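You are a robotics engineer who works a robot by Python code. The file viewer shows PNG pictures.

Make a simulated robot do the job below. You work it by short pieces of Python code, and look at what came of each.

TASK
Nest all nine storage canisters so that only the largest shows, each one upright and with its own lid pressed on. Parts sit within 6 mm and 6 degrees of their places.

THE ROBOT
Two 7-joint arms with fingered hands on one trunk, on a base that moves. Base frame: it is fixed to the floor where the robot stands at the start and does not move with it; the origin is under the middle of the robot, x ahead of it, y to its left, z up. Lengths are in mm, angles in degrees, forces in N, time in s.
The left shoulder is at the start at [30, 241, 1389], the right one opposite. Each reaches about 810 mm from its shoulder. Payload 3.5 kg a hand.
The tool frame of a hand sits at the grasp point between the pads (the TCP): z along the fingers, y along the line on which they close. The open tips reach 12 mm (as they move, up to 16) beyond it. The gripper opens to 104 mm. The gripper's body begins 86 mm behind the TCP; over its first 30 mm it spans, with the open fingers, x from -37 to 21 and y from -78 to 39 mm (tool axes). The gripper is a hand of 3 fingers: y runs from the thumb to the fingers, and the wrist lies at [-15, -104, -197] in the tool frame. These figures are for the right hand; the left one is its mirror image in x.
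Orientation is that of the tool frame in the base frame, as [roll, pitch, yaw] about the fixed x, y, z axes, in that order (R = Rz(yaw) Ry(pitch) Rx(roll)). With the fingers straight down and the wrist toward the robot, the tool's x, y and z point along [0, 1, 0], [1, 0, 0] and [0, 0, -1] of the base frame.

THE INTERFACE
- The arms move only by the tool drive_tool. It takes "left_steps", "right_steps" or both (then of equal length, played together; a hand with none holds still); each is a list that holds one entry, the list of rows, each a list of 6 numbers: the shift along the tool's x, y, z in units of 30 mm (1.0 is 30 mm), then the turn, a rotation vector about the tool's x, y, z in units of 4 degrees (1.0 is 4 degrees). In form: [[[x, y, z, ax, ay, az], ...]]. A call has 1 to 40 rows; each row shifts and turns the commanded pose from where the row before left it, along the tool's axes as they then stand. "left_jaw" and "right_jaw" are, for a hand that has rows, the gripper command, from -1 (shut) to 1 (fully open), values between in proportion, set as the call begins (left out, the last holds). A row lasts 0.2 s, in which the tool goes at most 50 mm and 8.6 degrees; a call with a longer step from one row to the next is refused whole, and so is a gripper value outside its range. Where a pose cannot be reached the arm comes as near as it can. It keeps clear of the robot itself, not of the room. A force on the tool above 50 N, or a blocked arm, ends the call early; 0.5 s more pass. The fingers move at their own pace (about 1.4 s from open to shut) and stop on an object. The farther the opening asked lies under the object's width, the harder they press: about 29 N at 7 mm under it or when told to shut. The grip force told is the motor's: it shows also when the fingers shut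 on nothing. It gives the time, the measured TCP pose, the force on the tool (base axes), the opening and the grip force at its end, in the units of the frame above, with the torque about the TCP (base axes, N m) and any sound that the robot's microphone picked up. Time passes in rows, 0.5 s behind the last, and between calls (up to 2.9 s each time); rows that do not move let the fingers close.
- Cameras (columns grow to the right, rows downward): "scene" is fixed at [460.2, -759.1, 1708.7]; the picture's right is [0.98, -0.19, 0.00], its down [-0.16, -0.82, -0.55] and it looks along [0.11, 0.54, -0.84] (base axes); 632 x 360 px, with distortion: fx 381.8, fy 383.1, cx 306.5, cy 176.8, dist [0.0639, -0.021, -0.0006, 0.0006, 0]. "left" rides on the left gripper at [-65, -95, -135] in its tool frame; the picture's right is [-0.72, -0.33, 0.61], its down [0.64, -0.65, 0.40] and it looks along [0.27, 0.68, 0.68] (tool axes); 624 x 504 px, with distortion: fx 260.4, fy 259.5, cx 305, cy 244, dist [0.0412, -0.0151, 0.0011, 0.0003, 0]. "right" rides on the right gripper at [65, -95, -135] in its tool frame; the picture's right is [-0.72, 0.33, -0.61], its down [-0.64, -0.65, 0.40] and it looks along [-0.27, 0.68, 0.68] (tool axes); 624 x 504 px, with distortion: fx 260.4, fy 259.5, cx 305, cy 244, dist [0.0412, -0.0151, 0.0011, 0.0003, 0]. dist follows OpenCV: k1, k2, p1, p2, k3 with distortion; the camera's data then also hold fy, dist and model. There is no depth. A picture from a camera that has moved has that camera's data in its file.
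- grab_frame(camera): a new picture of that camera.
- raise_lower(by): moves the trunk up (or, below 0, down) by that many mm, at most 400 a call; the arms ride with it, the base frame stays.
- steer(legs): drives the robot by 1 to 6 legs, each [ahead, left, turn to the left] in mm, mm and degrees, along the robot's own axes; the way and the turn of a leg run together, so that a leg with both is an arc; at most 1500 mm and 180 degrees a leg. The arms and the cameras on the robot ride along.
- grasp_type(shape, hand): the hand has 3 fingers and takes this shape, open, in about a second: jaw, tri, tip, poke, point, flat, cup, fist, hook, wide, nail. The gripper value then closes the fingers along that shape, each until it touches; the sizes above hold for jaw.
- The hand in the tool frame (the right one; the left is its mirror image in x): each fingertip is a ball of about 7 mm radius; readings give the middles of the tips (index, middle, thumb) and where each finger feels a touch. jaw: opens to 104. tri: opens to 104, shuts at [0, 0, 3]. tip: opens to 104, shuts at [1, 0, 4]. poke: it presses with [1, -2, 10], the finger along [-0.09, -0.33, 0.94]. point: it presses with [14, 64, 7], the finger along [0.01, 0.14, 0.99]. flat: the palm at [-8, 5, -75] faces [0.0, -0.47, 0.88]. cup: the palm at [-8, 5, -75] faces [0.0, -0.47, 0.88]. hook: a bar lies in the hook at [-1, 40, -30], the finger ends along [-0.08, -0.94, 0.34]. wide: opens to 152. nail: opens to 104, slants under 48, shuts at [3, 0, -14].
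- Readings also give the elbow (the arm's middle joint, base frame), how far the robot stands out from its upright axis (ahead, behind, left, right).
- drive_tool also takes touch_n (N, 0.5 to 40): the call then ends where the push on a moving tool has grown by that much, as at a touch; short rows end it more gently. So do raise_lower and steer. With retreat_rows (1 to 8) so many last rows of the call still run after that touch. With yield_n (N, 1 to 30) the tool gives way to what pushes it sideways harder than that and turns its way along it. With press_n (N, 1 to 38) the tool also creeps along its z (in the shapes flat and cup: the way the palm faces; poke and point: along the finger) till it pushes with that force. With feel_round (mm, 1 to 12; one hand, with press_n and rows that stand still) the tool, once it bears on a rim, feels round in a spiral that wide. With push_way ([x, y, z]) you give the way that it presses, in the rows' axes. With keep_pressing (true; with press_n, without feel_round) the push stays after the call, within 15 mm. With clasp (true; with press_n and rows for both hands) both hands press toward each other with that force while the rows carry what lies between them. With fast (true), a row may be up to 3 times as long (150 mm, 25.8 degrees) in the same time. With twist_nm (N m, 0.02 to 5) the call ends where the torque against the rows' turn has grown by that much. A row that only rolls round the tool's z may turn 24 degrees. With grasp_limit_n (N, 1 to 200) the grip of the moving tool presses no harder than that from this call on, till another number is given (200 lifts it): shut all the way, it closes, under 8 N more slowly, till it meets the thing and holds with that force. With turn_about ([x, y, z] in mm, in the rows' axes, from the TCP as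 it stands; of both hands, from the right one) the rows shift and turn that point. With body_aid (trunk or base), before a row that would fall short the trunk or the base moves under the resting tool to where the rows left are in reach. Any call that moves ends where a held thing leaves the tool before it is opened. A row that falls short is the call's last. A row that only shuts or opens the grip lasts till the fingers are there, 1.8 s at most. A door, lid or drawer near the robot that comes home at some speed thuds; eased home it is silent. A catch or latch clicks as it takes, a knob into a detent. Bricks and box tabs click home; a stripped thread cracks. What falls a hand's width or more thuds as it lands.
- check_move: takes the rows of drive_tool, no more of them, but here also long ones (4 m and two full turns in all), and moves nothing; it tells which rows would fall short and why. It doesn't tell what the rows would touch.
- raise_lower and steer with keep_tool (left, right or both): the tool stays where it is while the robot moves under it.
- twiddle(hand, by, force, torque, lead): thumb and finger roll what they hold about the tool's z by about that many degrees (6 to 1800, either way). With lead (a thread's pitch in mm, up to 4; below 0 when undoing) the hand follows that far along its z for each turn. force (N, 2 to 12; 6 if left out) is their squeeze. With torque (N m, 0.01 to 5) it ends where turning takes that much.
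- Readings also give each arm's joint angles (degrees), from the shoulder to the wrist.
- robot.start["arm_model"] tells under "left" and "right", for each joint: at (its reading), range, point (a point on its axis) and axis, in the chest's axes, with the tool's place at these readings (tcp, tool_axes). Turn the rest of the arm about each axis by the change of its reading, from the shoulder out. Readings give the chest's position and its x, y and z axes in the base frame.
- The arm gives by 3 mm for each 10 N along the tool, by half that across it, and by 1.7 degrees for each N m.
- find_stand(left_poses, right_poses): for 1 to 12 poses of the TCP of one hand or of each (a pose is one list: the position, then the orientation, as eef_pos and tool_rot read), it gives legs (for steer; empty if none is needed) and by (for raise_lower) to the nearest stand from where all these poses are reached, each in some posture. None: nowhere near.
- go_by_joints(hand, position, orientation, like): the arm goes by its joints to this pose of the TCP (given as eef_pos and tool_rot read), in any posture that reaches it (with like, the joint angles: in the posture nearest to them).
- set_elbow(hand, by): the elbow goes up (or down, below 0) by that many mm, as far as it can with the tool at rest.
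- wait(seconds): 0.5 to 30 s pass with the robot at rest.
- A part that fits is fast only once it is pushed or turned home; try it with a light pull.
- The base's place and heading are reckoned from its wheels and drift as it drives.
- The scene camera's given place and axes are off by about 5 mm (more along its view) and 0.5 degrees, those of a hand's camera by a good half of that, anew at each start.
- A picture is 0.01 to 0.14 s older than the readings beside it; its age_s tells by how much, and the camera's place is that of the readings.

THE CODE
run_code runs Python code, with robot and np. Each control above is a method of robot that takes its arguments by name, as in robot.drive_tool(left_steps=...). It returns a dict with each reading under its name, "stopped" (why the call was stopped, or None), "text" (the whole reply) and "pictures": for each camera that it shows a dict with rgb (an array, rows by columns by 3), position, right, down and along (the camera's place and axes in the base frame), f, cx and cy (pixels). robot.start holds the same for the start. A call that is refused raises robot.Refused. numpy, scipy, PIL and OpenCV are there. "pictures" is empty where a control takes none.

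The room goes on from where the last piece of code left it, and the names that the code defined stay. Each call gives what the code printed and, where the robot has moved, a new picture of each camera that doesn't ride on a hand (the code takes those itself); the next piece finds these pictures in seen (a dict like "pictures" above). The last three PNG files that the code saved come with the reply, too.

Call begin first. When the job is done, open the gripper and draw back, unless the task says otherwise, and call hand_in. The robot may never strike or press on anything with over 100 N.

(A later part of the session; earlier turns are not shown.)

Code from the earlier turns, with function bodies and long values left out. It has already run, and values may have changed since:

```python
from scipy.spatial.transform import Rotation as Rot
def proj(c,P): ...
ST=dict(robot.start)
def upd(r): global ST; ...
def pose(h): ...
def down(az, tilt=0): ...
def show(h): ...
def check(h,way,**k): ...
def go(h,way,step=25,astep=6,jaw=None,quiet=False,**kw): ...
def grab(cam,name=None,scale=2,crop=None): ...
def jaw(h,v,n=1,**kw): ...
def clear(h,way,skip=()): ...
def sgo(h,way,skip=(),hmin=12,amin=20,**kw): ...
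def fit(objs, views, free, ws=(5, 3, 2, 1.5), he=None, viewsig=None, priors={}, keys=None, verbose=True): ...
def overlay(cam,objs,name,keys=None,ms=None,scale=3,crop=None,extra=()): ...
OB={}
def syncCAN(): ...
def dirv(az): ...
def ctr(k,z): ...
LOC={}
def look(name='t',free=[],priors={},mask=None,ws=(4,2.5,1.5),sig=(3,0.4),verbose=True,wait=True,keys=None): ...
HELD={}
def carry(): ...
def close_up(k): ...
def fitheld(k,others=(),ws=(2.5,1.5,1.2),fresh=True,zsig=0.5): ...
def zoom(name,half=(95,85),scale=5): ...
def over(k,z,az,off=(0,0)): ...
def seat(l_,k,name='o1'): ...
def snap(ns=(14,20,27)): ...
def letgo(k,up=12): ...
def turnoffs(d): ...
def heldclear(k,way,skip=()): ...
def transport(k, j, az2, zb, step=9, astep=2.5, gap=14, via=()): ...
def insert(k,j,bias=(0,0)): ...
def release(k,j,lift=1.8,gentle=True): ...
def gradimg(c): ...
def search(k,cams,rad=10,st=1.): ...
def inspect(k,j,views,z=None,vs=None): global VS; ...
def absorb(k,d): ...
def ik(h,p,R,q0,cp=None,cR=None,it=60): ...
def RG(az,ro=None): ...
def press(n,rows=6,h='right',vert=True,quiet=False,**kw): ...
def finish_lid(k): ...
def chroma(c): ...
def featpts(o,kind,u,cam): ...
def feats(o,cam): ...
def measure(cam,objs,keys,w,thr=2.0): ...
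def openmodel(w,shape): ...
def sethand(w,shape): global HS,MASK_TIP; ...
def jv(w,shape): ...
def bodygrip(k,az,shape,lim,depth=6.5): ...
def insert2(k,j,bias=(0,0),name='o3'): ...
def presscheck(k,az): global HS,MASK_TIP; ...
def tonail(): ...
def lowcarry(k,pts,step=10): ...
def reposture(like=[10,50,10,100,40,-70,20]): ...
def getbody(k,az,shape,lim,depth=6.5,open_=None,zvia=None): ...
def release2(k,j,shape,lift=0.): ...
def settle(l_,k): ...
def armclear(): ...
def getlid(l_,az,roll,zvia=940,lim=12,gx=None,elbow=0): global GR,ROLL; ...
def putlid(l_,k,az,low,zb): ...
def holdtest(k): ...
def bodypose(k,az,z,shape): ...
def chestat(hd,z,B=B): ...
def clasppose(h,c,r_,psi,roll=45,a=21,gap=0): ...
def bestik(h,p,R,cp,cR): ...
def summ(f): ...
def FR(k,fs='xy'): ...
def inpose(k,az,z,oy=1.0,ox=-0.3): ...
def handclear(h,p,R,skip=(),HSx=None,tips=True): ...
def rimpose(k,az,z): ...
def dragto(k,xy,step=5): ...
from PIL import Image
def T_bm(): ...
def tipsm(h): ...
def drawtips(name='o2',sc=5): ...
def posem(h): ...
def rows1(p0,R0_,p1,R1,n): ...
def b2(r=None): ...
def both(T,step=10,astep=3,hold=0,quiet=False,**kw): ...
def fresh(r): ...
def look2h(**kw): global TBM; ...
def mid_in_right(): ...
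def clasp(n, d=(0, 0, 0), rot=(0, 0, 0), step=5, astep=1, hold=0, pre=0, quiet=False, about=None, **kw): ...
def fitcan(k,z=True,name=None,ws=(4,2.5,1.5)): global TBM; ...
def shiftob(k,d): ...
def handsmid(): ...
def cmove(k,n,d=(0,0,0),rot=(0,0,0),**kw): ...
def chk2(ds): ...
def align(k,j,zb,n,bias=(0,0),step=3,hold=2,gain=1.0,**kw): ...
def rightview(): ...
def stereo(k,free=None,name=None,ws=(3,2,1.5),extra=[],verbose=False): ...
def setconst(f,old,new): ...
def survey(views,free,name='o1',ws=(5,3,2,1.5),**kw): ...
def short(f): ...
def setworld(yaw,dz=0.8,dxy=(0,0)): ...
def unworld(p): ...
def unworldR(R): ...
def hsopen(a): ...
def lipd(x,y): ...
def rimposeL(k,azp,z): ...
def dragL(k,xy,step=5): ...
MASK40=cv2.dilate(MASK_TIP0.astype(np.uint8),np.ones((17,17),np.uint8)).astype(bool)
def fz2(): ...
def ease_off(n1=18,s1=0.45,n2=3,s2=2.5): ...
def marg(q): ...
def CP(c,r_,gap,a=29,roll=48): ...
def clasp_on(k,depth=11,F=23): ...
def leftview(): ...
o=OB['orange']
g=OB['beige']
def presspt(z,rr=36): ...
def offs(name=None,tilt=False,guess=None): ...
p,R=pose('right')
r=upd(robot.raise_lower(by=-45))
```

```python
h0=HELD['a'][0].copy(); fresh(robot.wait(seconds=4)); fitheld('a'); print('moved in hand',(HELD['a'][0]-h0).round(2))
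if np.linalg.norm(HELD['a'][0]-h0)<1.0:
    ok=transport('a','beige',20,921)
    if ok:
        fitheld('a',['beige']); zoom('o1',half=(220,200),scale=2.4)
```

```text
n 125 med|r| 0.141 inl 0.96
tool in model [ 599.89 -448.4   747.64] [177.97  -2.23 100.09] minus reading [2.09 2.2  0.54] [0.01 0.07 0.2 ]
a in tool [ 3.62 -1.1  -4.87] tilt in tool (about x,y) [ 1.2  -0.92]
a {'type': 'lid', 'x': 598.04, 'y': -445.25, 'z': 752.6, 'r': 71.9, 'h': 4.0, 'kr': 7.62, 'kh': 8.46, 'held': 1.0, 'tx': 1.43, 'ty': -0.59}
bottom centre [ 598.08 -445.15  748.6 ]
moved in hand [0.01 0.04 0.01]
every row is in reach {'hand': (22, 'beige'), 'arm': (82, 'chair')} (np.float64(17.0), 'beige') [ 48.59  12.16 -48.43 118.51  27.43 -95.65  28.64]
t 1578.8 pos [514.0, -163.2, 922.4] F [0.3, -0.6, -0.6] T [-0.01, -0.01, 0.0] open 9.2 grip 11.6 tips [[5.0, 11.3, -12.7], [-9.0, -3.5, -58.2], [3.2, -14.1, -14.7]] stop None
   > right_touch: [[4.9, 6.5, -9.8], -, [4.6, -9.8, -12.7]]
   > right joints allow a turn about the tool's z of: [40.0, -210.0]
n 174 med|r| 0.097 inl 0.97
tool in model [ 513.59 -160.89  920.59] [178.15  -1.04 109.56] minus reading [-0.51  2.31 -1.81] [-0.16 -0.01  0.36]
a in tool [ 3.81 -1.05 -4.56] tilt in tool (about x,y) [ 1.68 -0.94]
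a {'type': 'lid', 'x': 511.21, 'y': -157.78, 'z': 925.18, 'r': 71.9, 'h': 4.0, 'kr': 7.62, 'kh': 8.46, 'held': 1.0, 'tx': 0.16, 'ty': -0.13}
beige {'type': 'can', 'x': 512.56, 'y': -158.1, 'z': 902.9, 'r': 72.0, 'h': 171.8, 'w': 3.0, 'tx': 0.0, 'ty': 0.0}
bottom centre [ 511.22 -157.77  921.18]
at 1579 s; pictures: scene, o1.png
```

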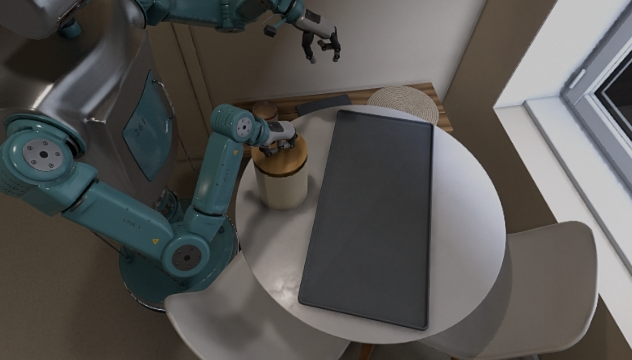

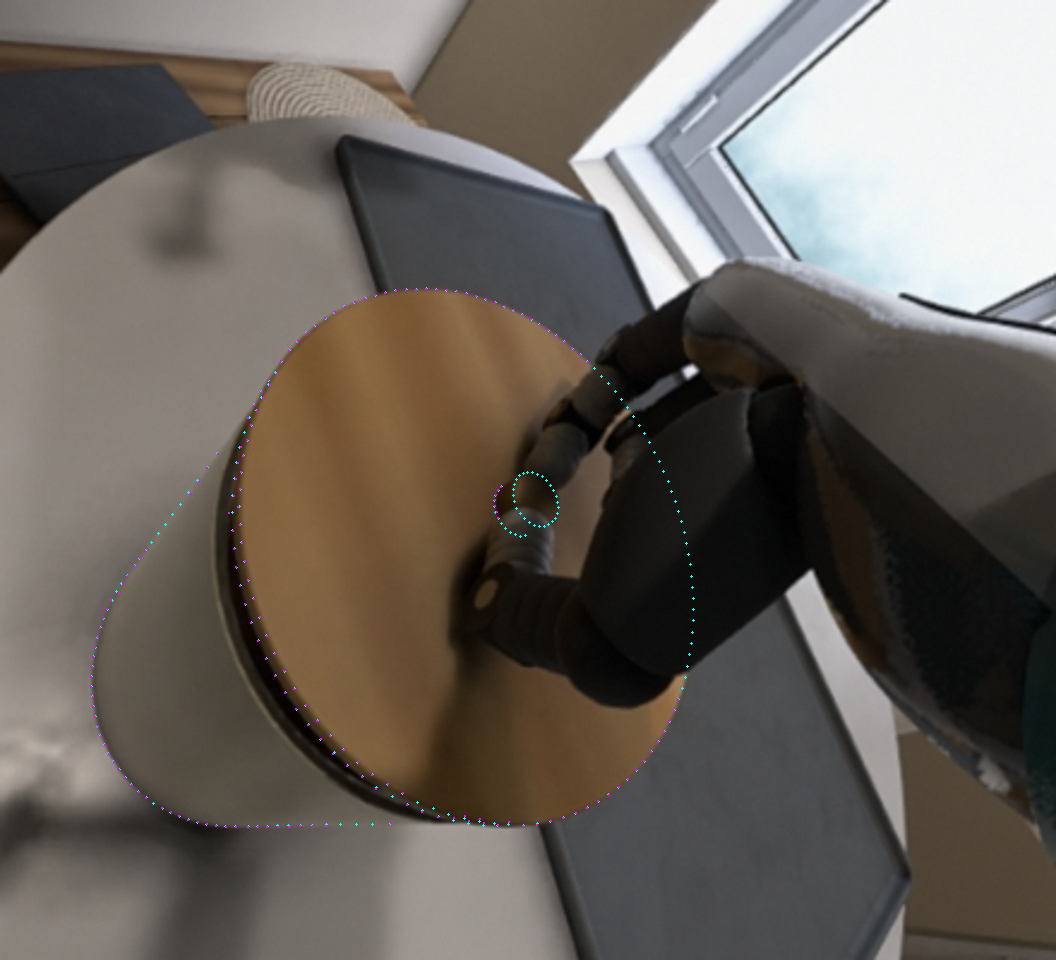

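```python
seat('a','beige','o1')
h_=settle('a','beige'); print(h_)
zoom('o2',half=(190,180),scale=2.6)
```

```text
n 169 med|r| 0.09 inl 0.99
tool in model [ 515.52 -161.92  912.07] [178.44  -0.62 110.07] minus reading [ 1.62  2.88 -0.03] [0.01 0.04 0.37]
a in tool [ 3.8  -1.07 -4.57] tilt in tool (about x,y) [ 1.72 -0.85]
a {'type': 'lid', 'x': 513.1, 'y': -158.8, 'z': 916.65, 'r': 71.9, 'h': 4.0, 'kr': 7.62, 'kh': 8.46, 'held': 1.0, 'tx': -0.27, 'ty': 0.07}
beige {'type': 'can', 'x': 513.19, 'y': -158.24, 'z': 902.9, 'r': 72.0, 'h': 171.8, 'w': 3.0, 'tx': 0.0, 'ty': 0.0}
bottom centre [ 513.1  -158.82  912.65]
t 1583.4 pos [513.9, -163.6, 903.5] F [-0.4, -0.2, 0.7] T [-0.01, 0.01, -0.03] open 9.2 grip 12.5 tips [[5.0, 11.3, -12.7], [-9.0, -3.5, -58.2], [3.2, -14.1, -14.7]] stop stopped in row 7 (right hand): the force on the tool changed by as much as was asked; the commanded pose now lies on the row's line, as far along as the tool got
   > right_touch: [[5.1, 6.7, -10.4], -, [4.1, -9.4, -11.9]]
   > right joints allow a turn about the tool's z of: [50.0, -200.0]
   > stopped in row 7 (right hand): the force on the tool changed by as much as was asked; the commanded pose now lies on the row's line, as far along as the tool got
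lid top over rim 5.9894672436723795 offset -0.1707052259989723 0.06127248194800927
at 3 N: lid top over rim 4.22 offset [-0.19 -0.04] [1.0, -0.3, 1.5]
4.21551269437532
at 1586 s; pictures: scene, o1.png, o2.png
```

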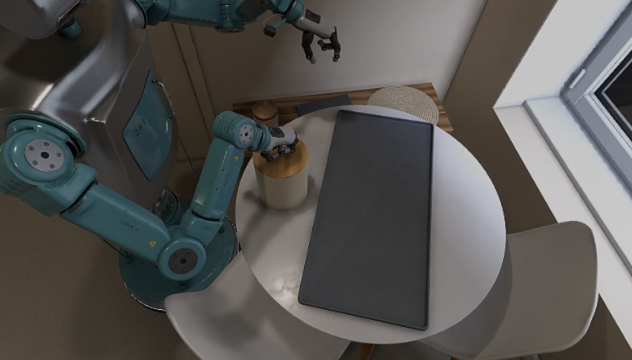

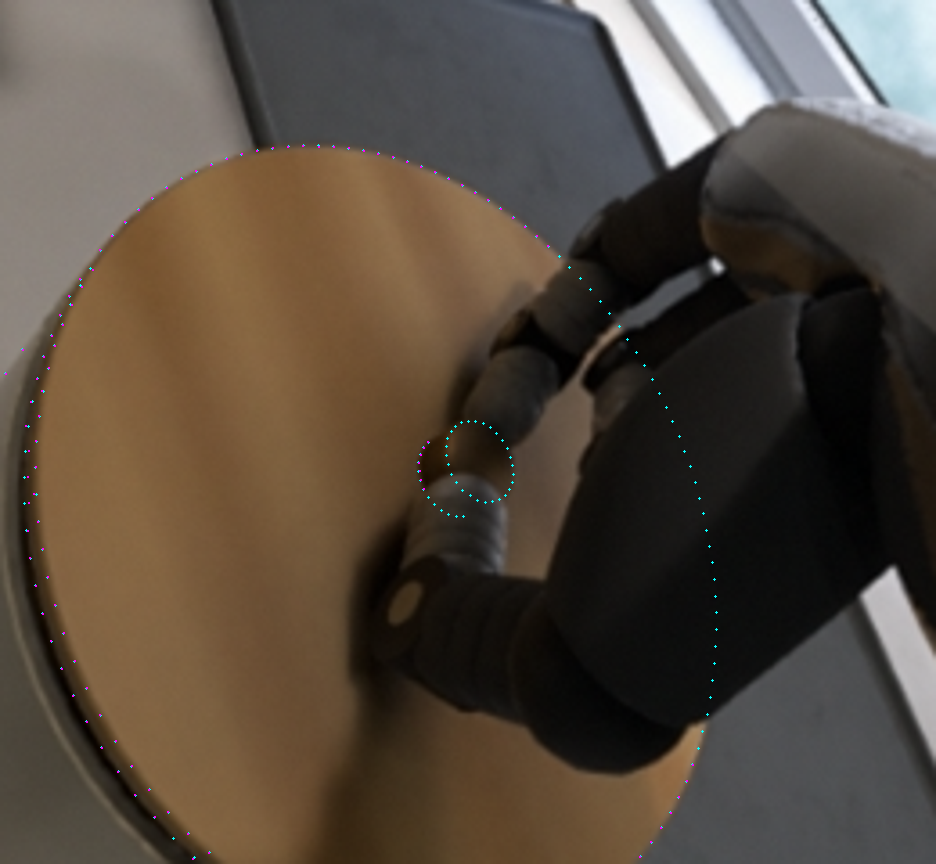

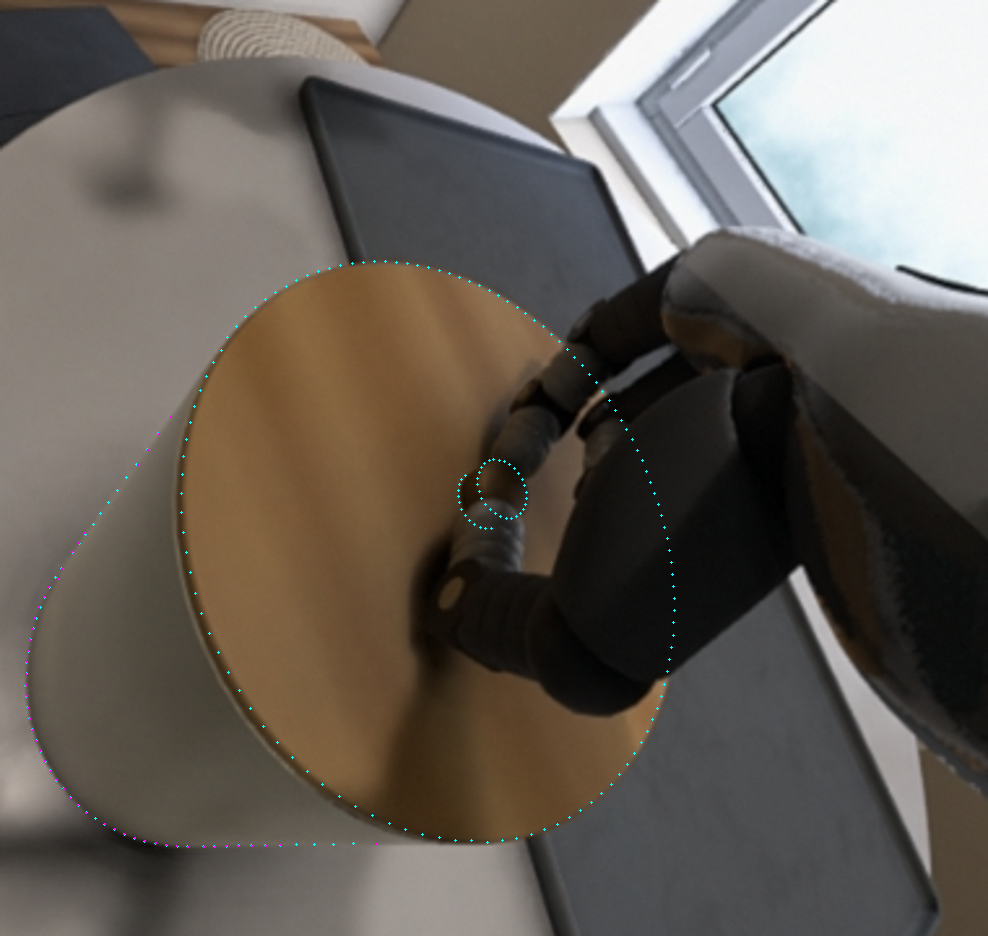

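```python
ok=snap(); print('snapped',ok)
if ok:
    press(1.5,rows=12,quiet=True)
    look(verbose=False); carry()
    letgo('a',up=16); show('right')
    zoom('o2',half=(190,180),scale=2.6)
```

```text
t 1587.4 pos [515.4, -162.3, 900.7] F [-3.1, -2.4, 15.6] T [0.02, 0.05, 0.0] open 10.8 grip 11.5 tips [[5.5, 12.6, -13.7], [-9.0, -3.5, -58.2], [3.2, -14.1, -14.7]] stop None
   > right_mean force: [-2.28, -2.24, 13.5]
   > right_touch: [[5.2, 7.1, -10.0], -, [3.9, -10.0, -10.0]]
   > right joints allow a turn about the tool's z of: [50.0, -200.0]
t 1589.0 pos [515.5, -162.2, 900.4] F [-3.8, -2.1, 20.4] T [0.0, 0.13, -0.03] open 11.3 grip 12.6 tips [[5.5, 12.6, -13.7], [-9.0, -3.5, -58.2], [4.2, -13.8, -16.2]] stop None
   > right_mean force: [-3.52, -2.77, 20.01]
   > right_touch: [[5.3, 7.2, -9.6], -, [3.0, -11.7, -9.5]]
   > right joints allow a turn about the tool's z of: [50.0, -200.0]
   > heard: snap
snapped True
right t 1595.0 pos [514.1, -163.2, 916.7] rot [178.0, -1.1, 109.7] F [0.1, 0.0, 1.0] T [0.03, -0.03, 0.0] open 22.6 grip 0.0 elbow [269.9, -400.4, 951.9] q [47.9, 12.4, -48.0, 118.4, 27.1, -94.6, 28.0] chest [131.8, -62.0, 1174.6] stop None
at 1595 s; pictures: scene, o2.png
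```

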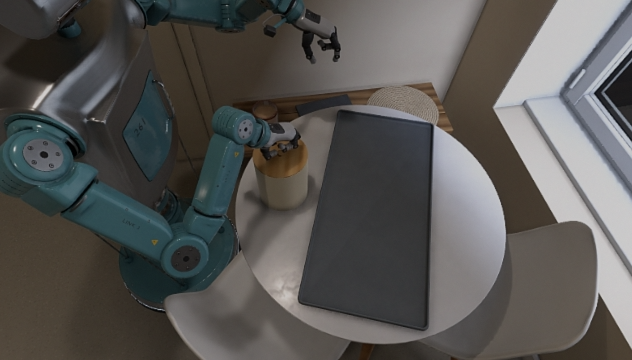

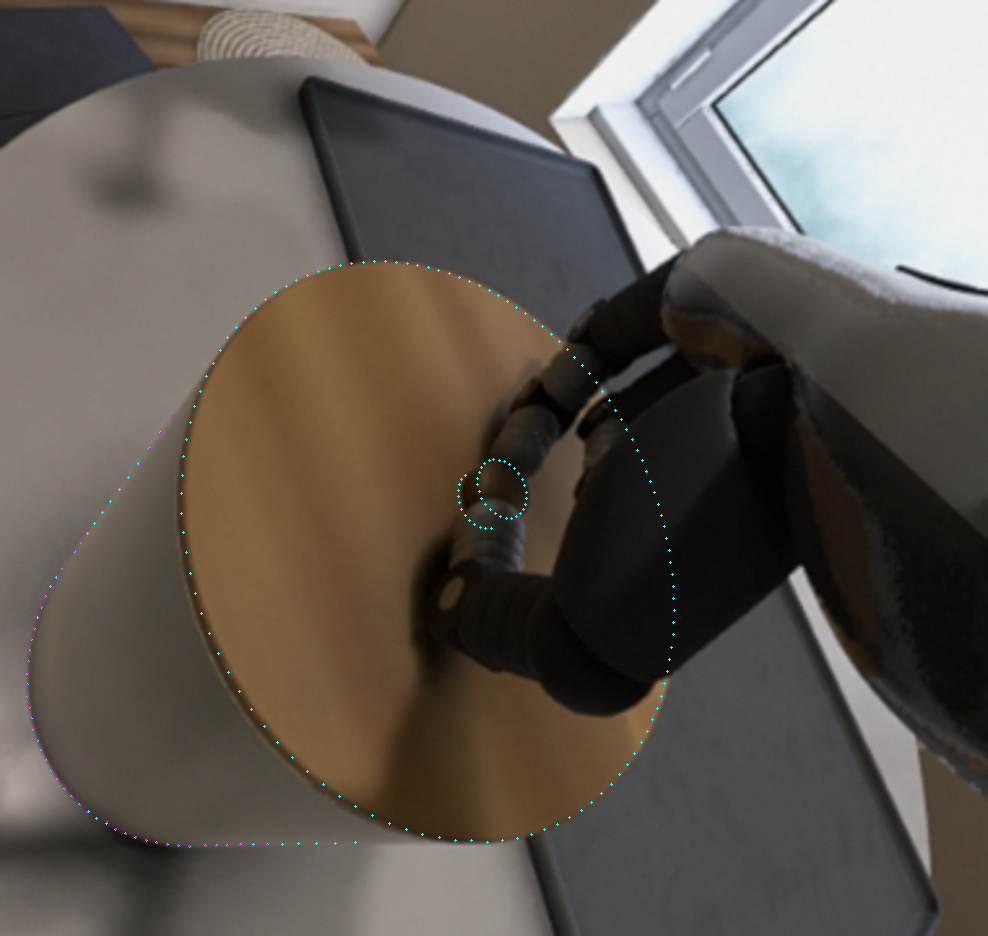

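```python
p,R=pose('right'); go('right',[(p+[0,-10,90],R)],step=12,quiet=True)
OB['a'].update(x=g['x'],y=g['y'],z=g['z']+4.1); close_up('beige'); syncCAN()
r=upd(robot.raise_lower(by=90)); print(r['stopped'],ST['chest position'],ST['right_eef_pos'],ST['left_eef_pos'])
for h in ('right','left'):
    fresh(robot.grasp_type(shape='jaw',hand=h)); jaw(h,1,grasp_limit_n=200)
sethand(104,'tri')
r=sgo('right',[(np.array([520,-330,1060.]),down(20)),(np.array([560,-390,990.]),down(45)@Rot.from_euler('y',35,degrees=True).as_matrix())],quiet=True); show('right')
c=look(free=FR('beige',('x','y','z','tx','ty')),ws=(4,2.5,1.5),verbose=True); print(OB['beige'])
uv=proj(LOC['cam'],ctr('beige',840)).ravel(); print(uv)
x0,y0=int(uv[0])-90,int(uv[1])-90
im=Image.fromarray(LOC['raw']['rgb']).crop((x0,y0,x0+180,y0+180)).resize((900,900),Image.BICUBIC); im.save('o1.png')
s0=robot.start['pictures']['scene']['rgb']; s1=grab('scene')['rgb']
Image.fromarray(np.vstack([s0,s1])).resize((1106,1260),Image.BICUBIC).save('o2.png')
```

```text
None [109.2, -55.1, 1263.7] [517.2, -173.8, 1095.7] [672.4, 50.3, 1103.2]
NOT MOVED: right hand would fall short: row 7 (row 7: the arm is stretched; short by 3.0 mm and 1.0 degrees; the last pose is in reach with the trunk moved by -150.0 mm; with body_aid the robot looks for a place from which the rows are in reach)
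right fingertips at the last pose, as now bent (base frame): [[596.0, -344.0, 990.0], [606.0, -353.0, 980.0], [516.0, -431.0, 988.0]] {'hand': (140, 'beige'), 'arm': (222, 'chair')} 3.6 [ 75.67  15.54 -31.31  17.58  82.17 -97.46 -53.16]
right t 1601.5 pos [515.8, -174.7, 1097.6] rot [178.0, -1.1, 109.7] F [-0.1, -0.2, 0.1] T [0.04, -0.04, 0.01] open 101.9 grip 0.0 elbow [295.8, -406.1, 1107.0] q [60.1, 12.3, -44.9, 114.5, 40.6, -100.8, 31.2] chest [108.7, -55.0, 1263.7] stop None
n 232 med|r| 0.137 inl 0.97
tool in model [ 516.06 -170.83 1097.18] [178.17  -1.17 109.96] minus reading [ 0.26  3.87 -0.42] [0.01 0.19 0.26]
{'type': 'closed', 'x': np.float64(513.4046270780304), 'y': np.float64(-157.34170316503008), 'z': np.float64(905.9956847859753), 'r': 72.0, 'h': 176.0, 'kr': 7.7, 'kh': 8.5, 'tx': np.float64(0.04449642194185152), 'ty': np.float64(0.00027299602187009055), 'extra': 9}
[172.3  346.87]
at 1604 s; pictures: scene, o1.png, o2.png
```

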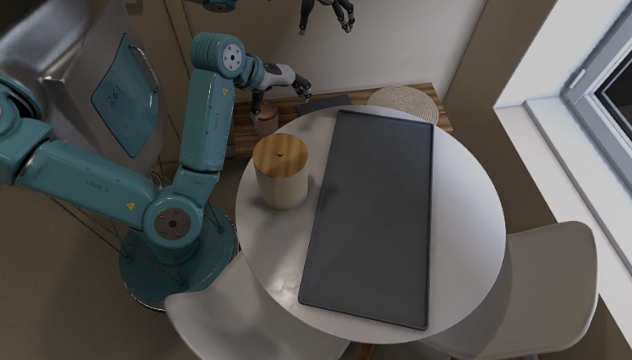

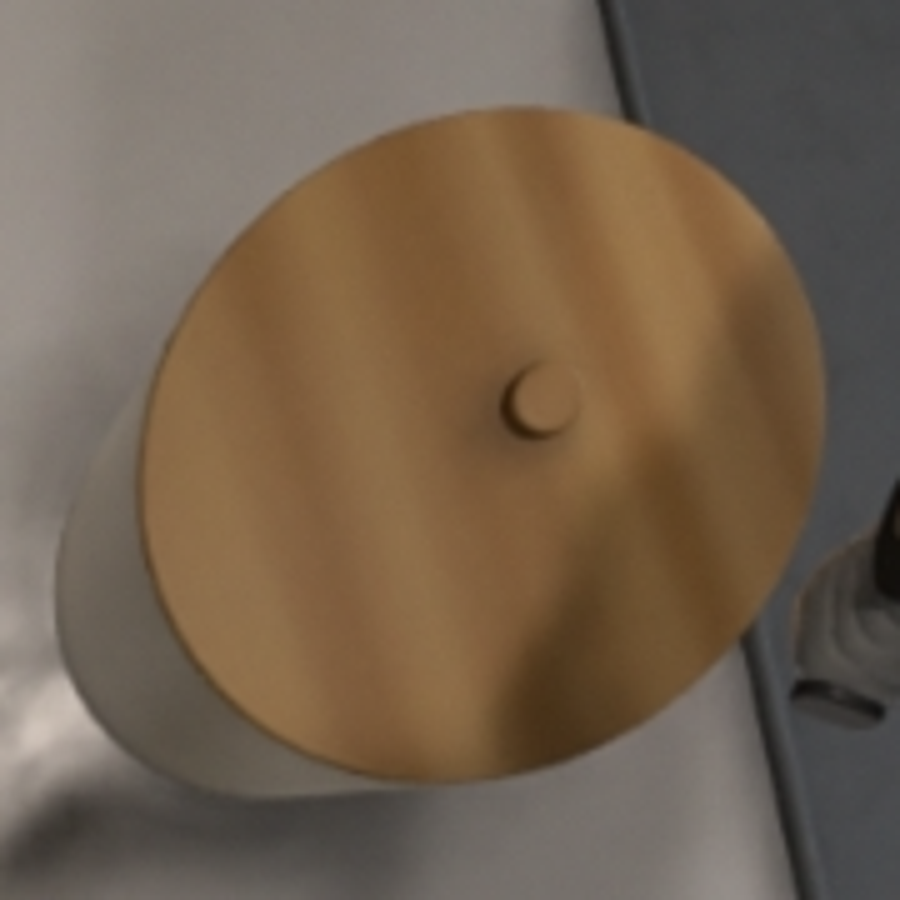

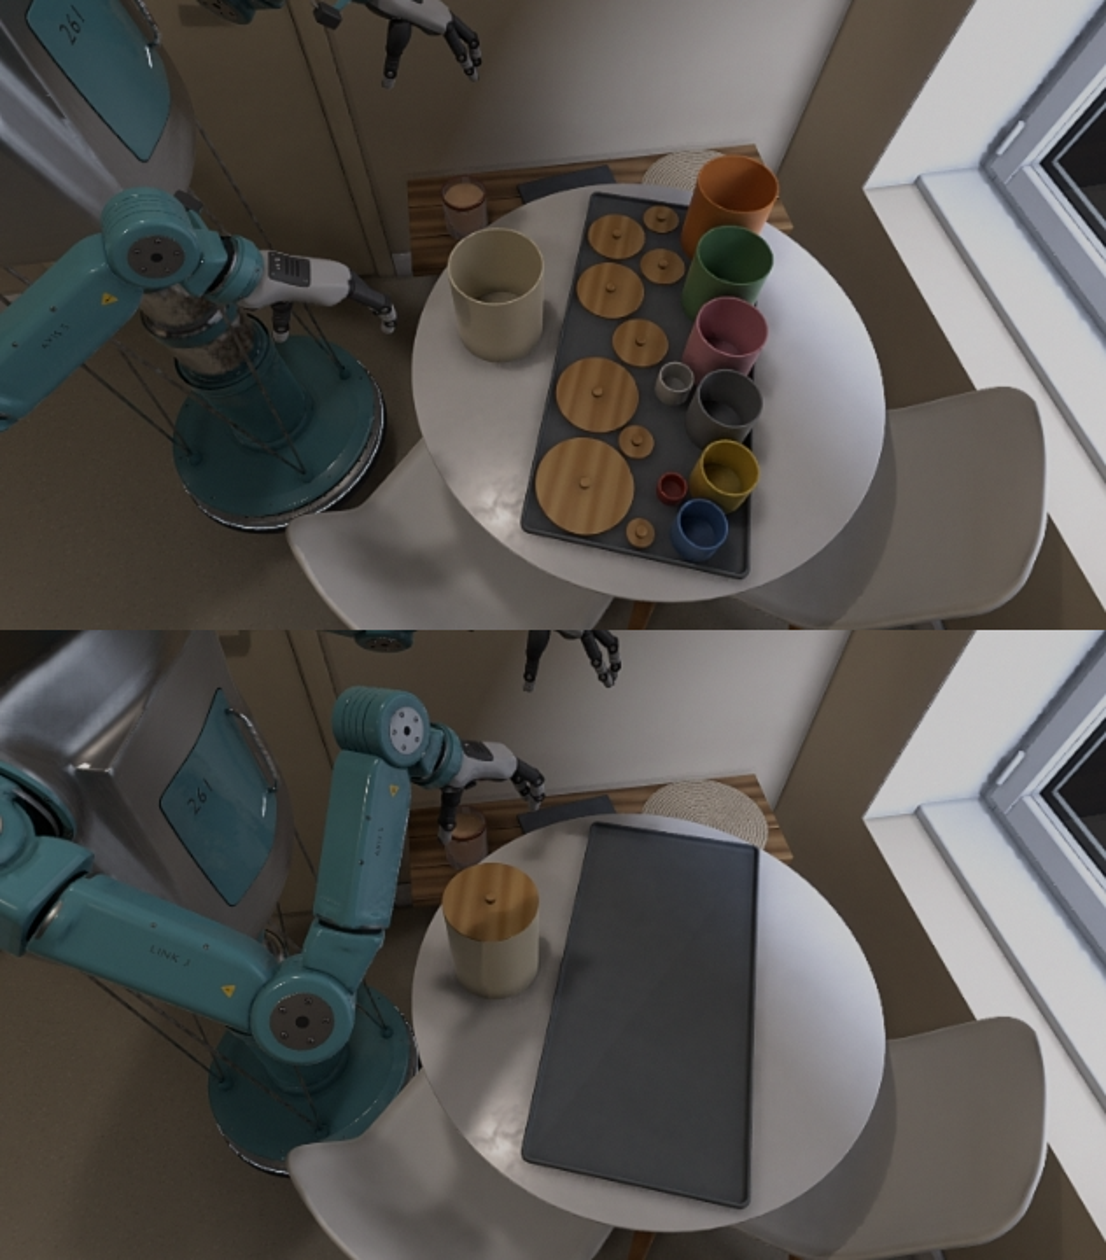

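```python
import copy
be=OB['beige']; be.update(tx=0.,ty=0.,z=906.3)
sc0=dict(robot.start['pictures']['scene']); sc0['cam']='scene'; sc0.pop('lab',None); sc0.pop('mask',None)
for a in ('position','right','down','along'): sc0[a]=np.array(sc0[a],float)
sc1=grab('scene'); sc1['cam']='scene'
A={'beige':dict(type='can',x=521.,y=-147.,z=902.3,r=72.,h=171.8,w=3.0)}; Bq={'beige':dict(be)}
cams,M0,x=fit(A,[sc0],FR('beige'),ws=(5,3,2,1.5),keys=['beige'],verbose=True)
cams,M1,x=fit(Bq,[sc1],FR('beige'),ws=(5,3,2,1.5),keys=['beige'],verbose=True)
DS=np.array([A['beige']['x']-Bq['beige']['x'],A['beige']['y']-Bq['beige']['y']]); print('start',A['beige']['x'],A['beige']['y'],'now',Bq['beige']['x'],Bq['beige']['y'],'to go',DS)
overlay(sc0,A,'o1',ms=M0[0],scale=8,crop=(240,120,330,220)); overlay(sc1,Bq,'o2',ms=M1[0],scale=8,crop=(240,120,330,220))
print(be)
```

```text
n 200 med|r| 0.253 inl 0.84
n 250 med|r| 0.139 inl 0.98
start 516.4992714068643 -147.82708132859338 now 507.1495711021713 -159.0529267023943 to go [ 9.35 11.23]
{'type': 'closed', 'x': np.float64(513.4046270780304), 'y': np.float64(-157.34170316503008), 'z': 906.3, 'r': 72.0, 'h': 176.0, 'kr': 7.7, 'kh': 8.5, 'tx': 0.0, 'ty': 0.0, 'extra': 9}
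at 1606 s; pictures: o1.png, o2.png
```

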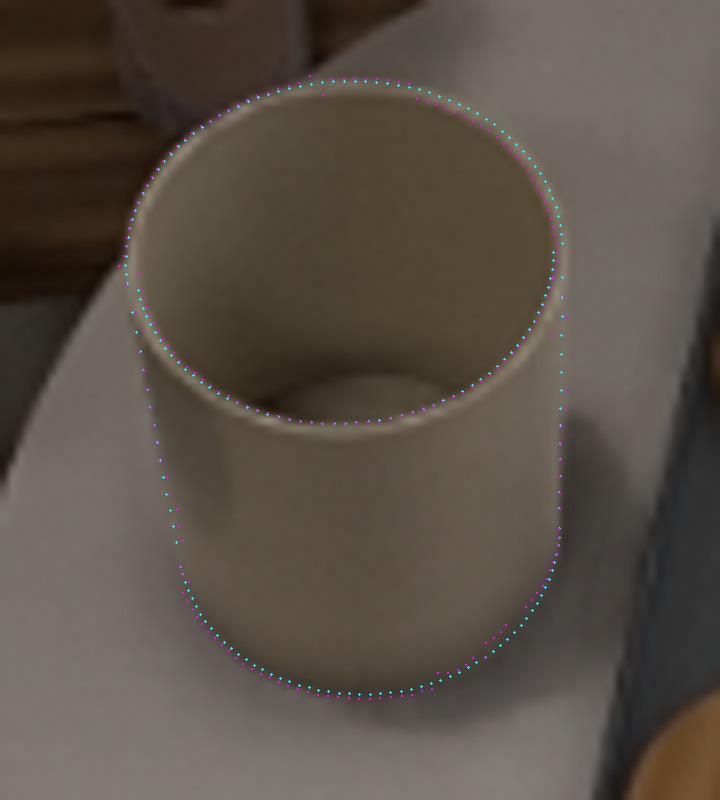

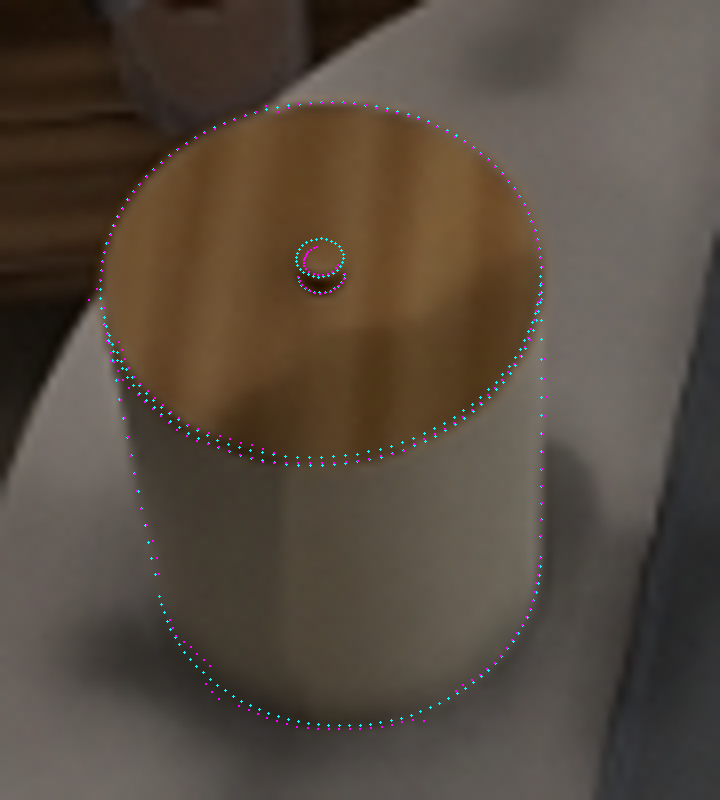

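```python
fresh(robot.grasp_type(shape='tip',hand='right')); jaw('right',jv(44,'tip')); HS=hsopen(29); MASK_TIP=MASK40; syncCAN()
def RP(z,gap): return clasppose('right',ctr('beige',z),72,-20,roll=50,a=29,gap=gap)
w=[RP(1010,35),RP(865,22)]
r=sgo('right',[(unworld(p),unworldR(R)) for p,R in w],quiet=True,hmin=8); show('right'); print(armclear())
if r is not None:
    look2h(ws=(4,2.5,1.5),verbose=True)
    r=both({'right':RP(865,5)},step=4,touch_n=3,quiet=True); print(r['stopped'])
    r=both({'right':RP(865,0.5)},step=1,hold=2,quiet=True); print(ST.get('right_touch'),ST['right_mean force'])
    def scenefit():
        sc1=grab('scene'); sc1['cam']='scene'
        fit(Bq,[sc1],FR('beige'),ws=(5,3,2,1.5),keys=['beige'],verbose=False)
        D=np.array([A['beige']['x']-Bq['beige']['x'],A['beige']['y']-Bq['beige']['y']]); print('to go',D.round(1)); return D
    D=scenefit()
    p,R=posem('right'); r=both({'right':(p+np.r_[D*0.8,0],R)},step=1,hold=2,touch_n=8,quiet=True); print(r['stopped'],ST.get('right_touch'),ST['right_contact_force'])
    Bq['beige']['x']+=D[0]*0.7; Bq['beige']['y']+=D[1]*0.7
    D=scenefit()
```

```text
right t 1614.7 pos [478.5, -251.5, 866.3] rot [-179.8, -49.9, 69.6] F [0.0, 0.0, -0.3] T [0.02, 0.02, 0.03] open 42.0 grip 0.1 elbow [48.7, -397.1, 976.7] q [2.0, 22.1, -19.3, 107.0, 42.7, -40.6, 36.5] chest [108.7, -55.1, 1263.7] stop None
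(np.float64(109.92376348868862), 'chair')
n 254 med|r| 0.221 inl 0.91
tool in model [ 478.35 -248.71  866.05] [-179.52  -49.98   69.7 ] minus reading [-0.05  2.79 -0.35] [0.13 0.14 0.31]
None
None [0.25, 0.09, -0.18]
to go [ 9.4 11.5]
None [None, None, [4.4, -28.6, 8.7]] [-0.6, -1.7, -0.2]
to go [2.9 4.2]
at 1623 s; pictures: scene
```

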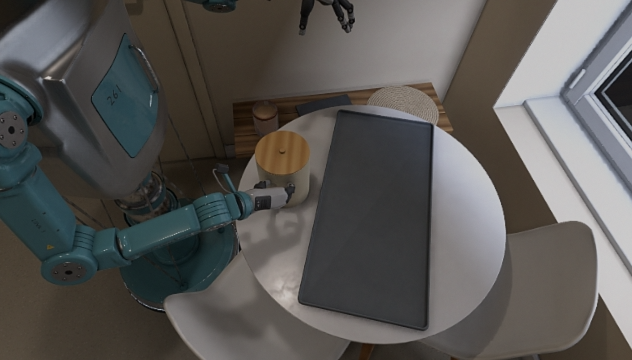

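```python
p,R=posem('right'); r=both({'right':(p+np.r_[D,0],R)},step=0.8,hold=2,touch_n=8,quiet=True)
Bq['beige']['x']+=D[0]*0.9; Bq['beige']['y']+=D[1]*0.9
p,R=posem('right'); r=both({'right':(p-45*dirv(65),R)},step=5,quiet=True)
D=scenefit()
be.update(x=522.5-D[0],y=-146.2-D[1]); syncCAN()
look(free=FR('beige',('x','y','z','tx','ty')),ws=(5,3,2,1.5),verbose=True); print(be)
im=Image.fromarray(LOC['raw']['rgb']).crop((20,120,360,460)).resize((1020,1020),Image.BICUBIC); im.save('o1.png')
p,R=pose('right')
r=sgo('right',[(p+[0,-10,150],R),(np.array([470,-370,1090.]),down(-16))],quiet=True); show('right')
fresh(robot.grasp_type(shape='jaw',hand='right')); jaw('right',1)
r=upd(robot.raise_lower(by=80)); print(r['stopped'])
r=upd(robot.steer(legs=[[-70,0,0]])); print(r['stopped'],ST['robot x, y, heading'])
fresh(robot.wait(seconds=3)); show('right'); show('left')
D=scenefit()
c=grab('scene','s',scale=2)
```

```text
to go [0.3 0.4]
n 261 med|r| 0.203 inl 0.85
tool in model [ 478.23 -258.16  867.83] [179.5  -50.07  69.95] minus reading [0.03 2.74 1.13] [ 0.16 -0.06  0.24]
{'type': 'closed', 'x': np.float64(520.841224111946), 'y': np.float64(-146.61109700401988), 'z': np.float64(907.5002179196147), 'r': 72.0, 'h': 176.0, 'kr': 7.7, 'kh': 8.5, 'tx': np.float64(-0.005709392920358634), 'ty': np.float64(-0.14492703769715298), 'extra': 9}
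right t 1635.7 pos [470.6, -369.2, 1089.2] rot [-179.9, 0.1, 74.0] F [-0.3, -0.3, -0.3] T [0.01, 0.02, -0.01] open 43.5 grip 0.1 elbow [207.9, -519.2, 1123.2] q [54.6, 39.1, -35.7, 126.9, 41.3, -108.5, 51.3] chest [107.2, -54.6, 1265.3] stop None
None
None [10.7, -26.8, -16.0]
right t 1643.9 pos [403.1, -349.8, 1170.9] rot [-179.8, -0.1, 74.1] F [0.7, 0.2, -0.1] T [0.0, 0.0, -0.01] open 97.2 grip 0.1 elbow [135.4, -476.8, 1187.8] q [50.1, 34.1, -31.2, 123.3, 37.1, -110.0, 45.3] chest [26.4, -32.4, 1344.2] stop None
left t 1643.9 pos [604.4, 70.0, 1185.2] rot [170.2, 0.1, 73.9] F [0.2, 0.8, -0.3] T [0.01, 0.02, 0.02] open 97.6 grip 0.0 elbow [344.5, 282.1, 1175.3] q [46.4, 31.0, -19.6, 111.5, 28.4, -96.0, 27.3] chest [26.4, -32.4, 1344.2] stop None
to go [0.5 0.6]
at 1645 s; pictures: scene, o1.png, s.png
```

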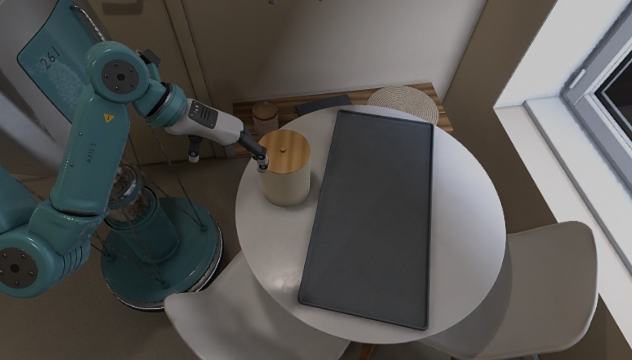

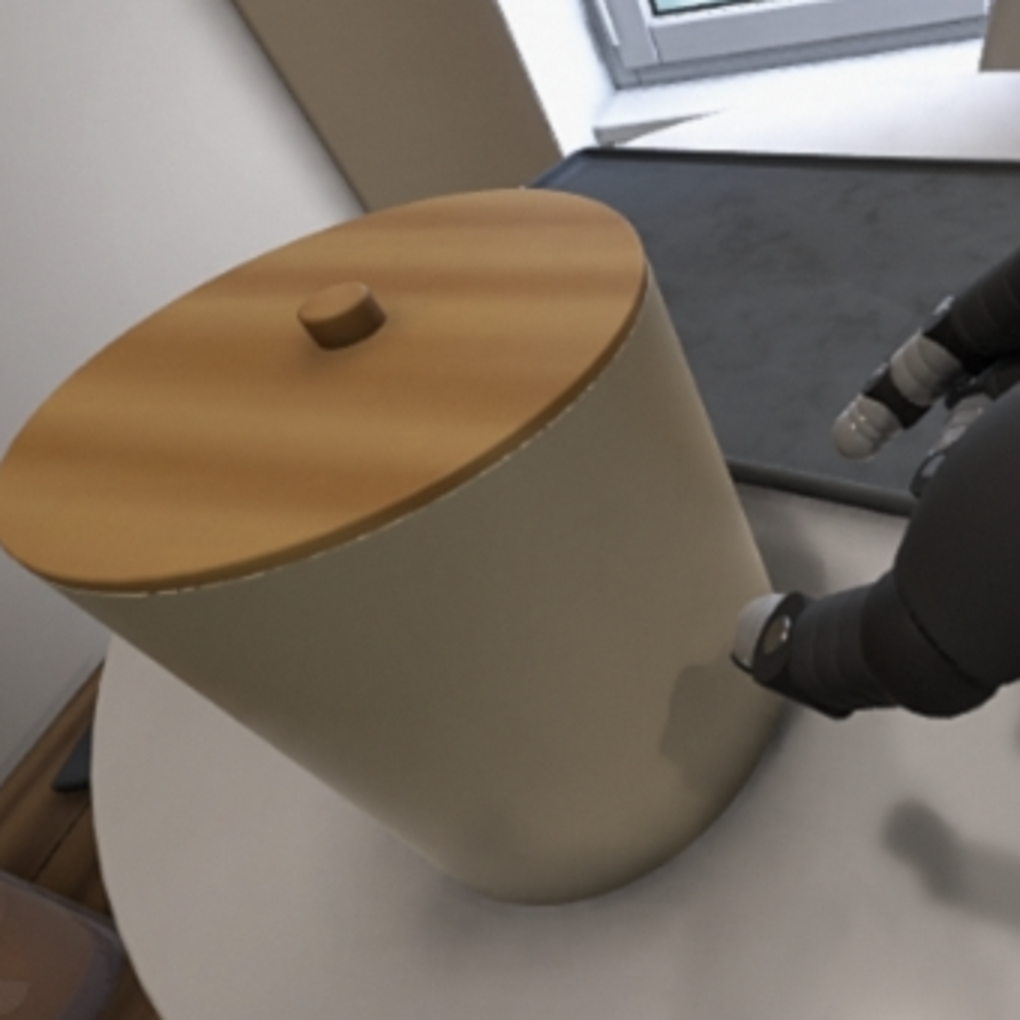

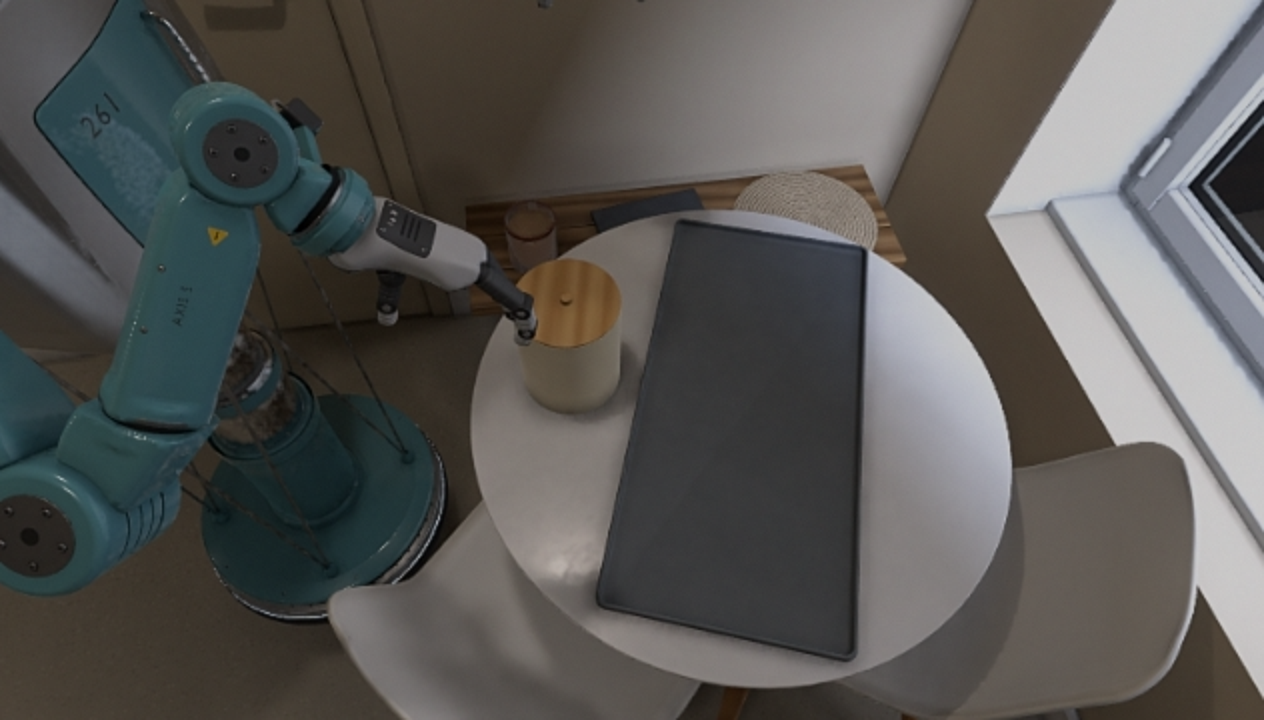

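Request:
hand_in()

```text
Handed in.
```

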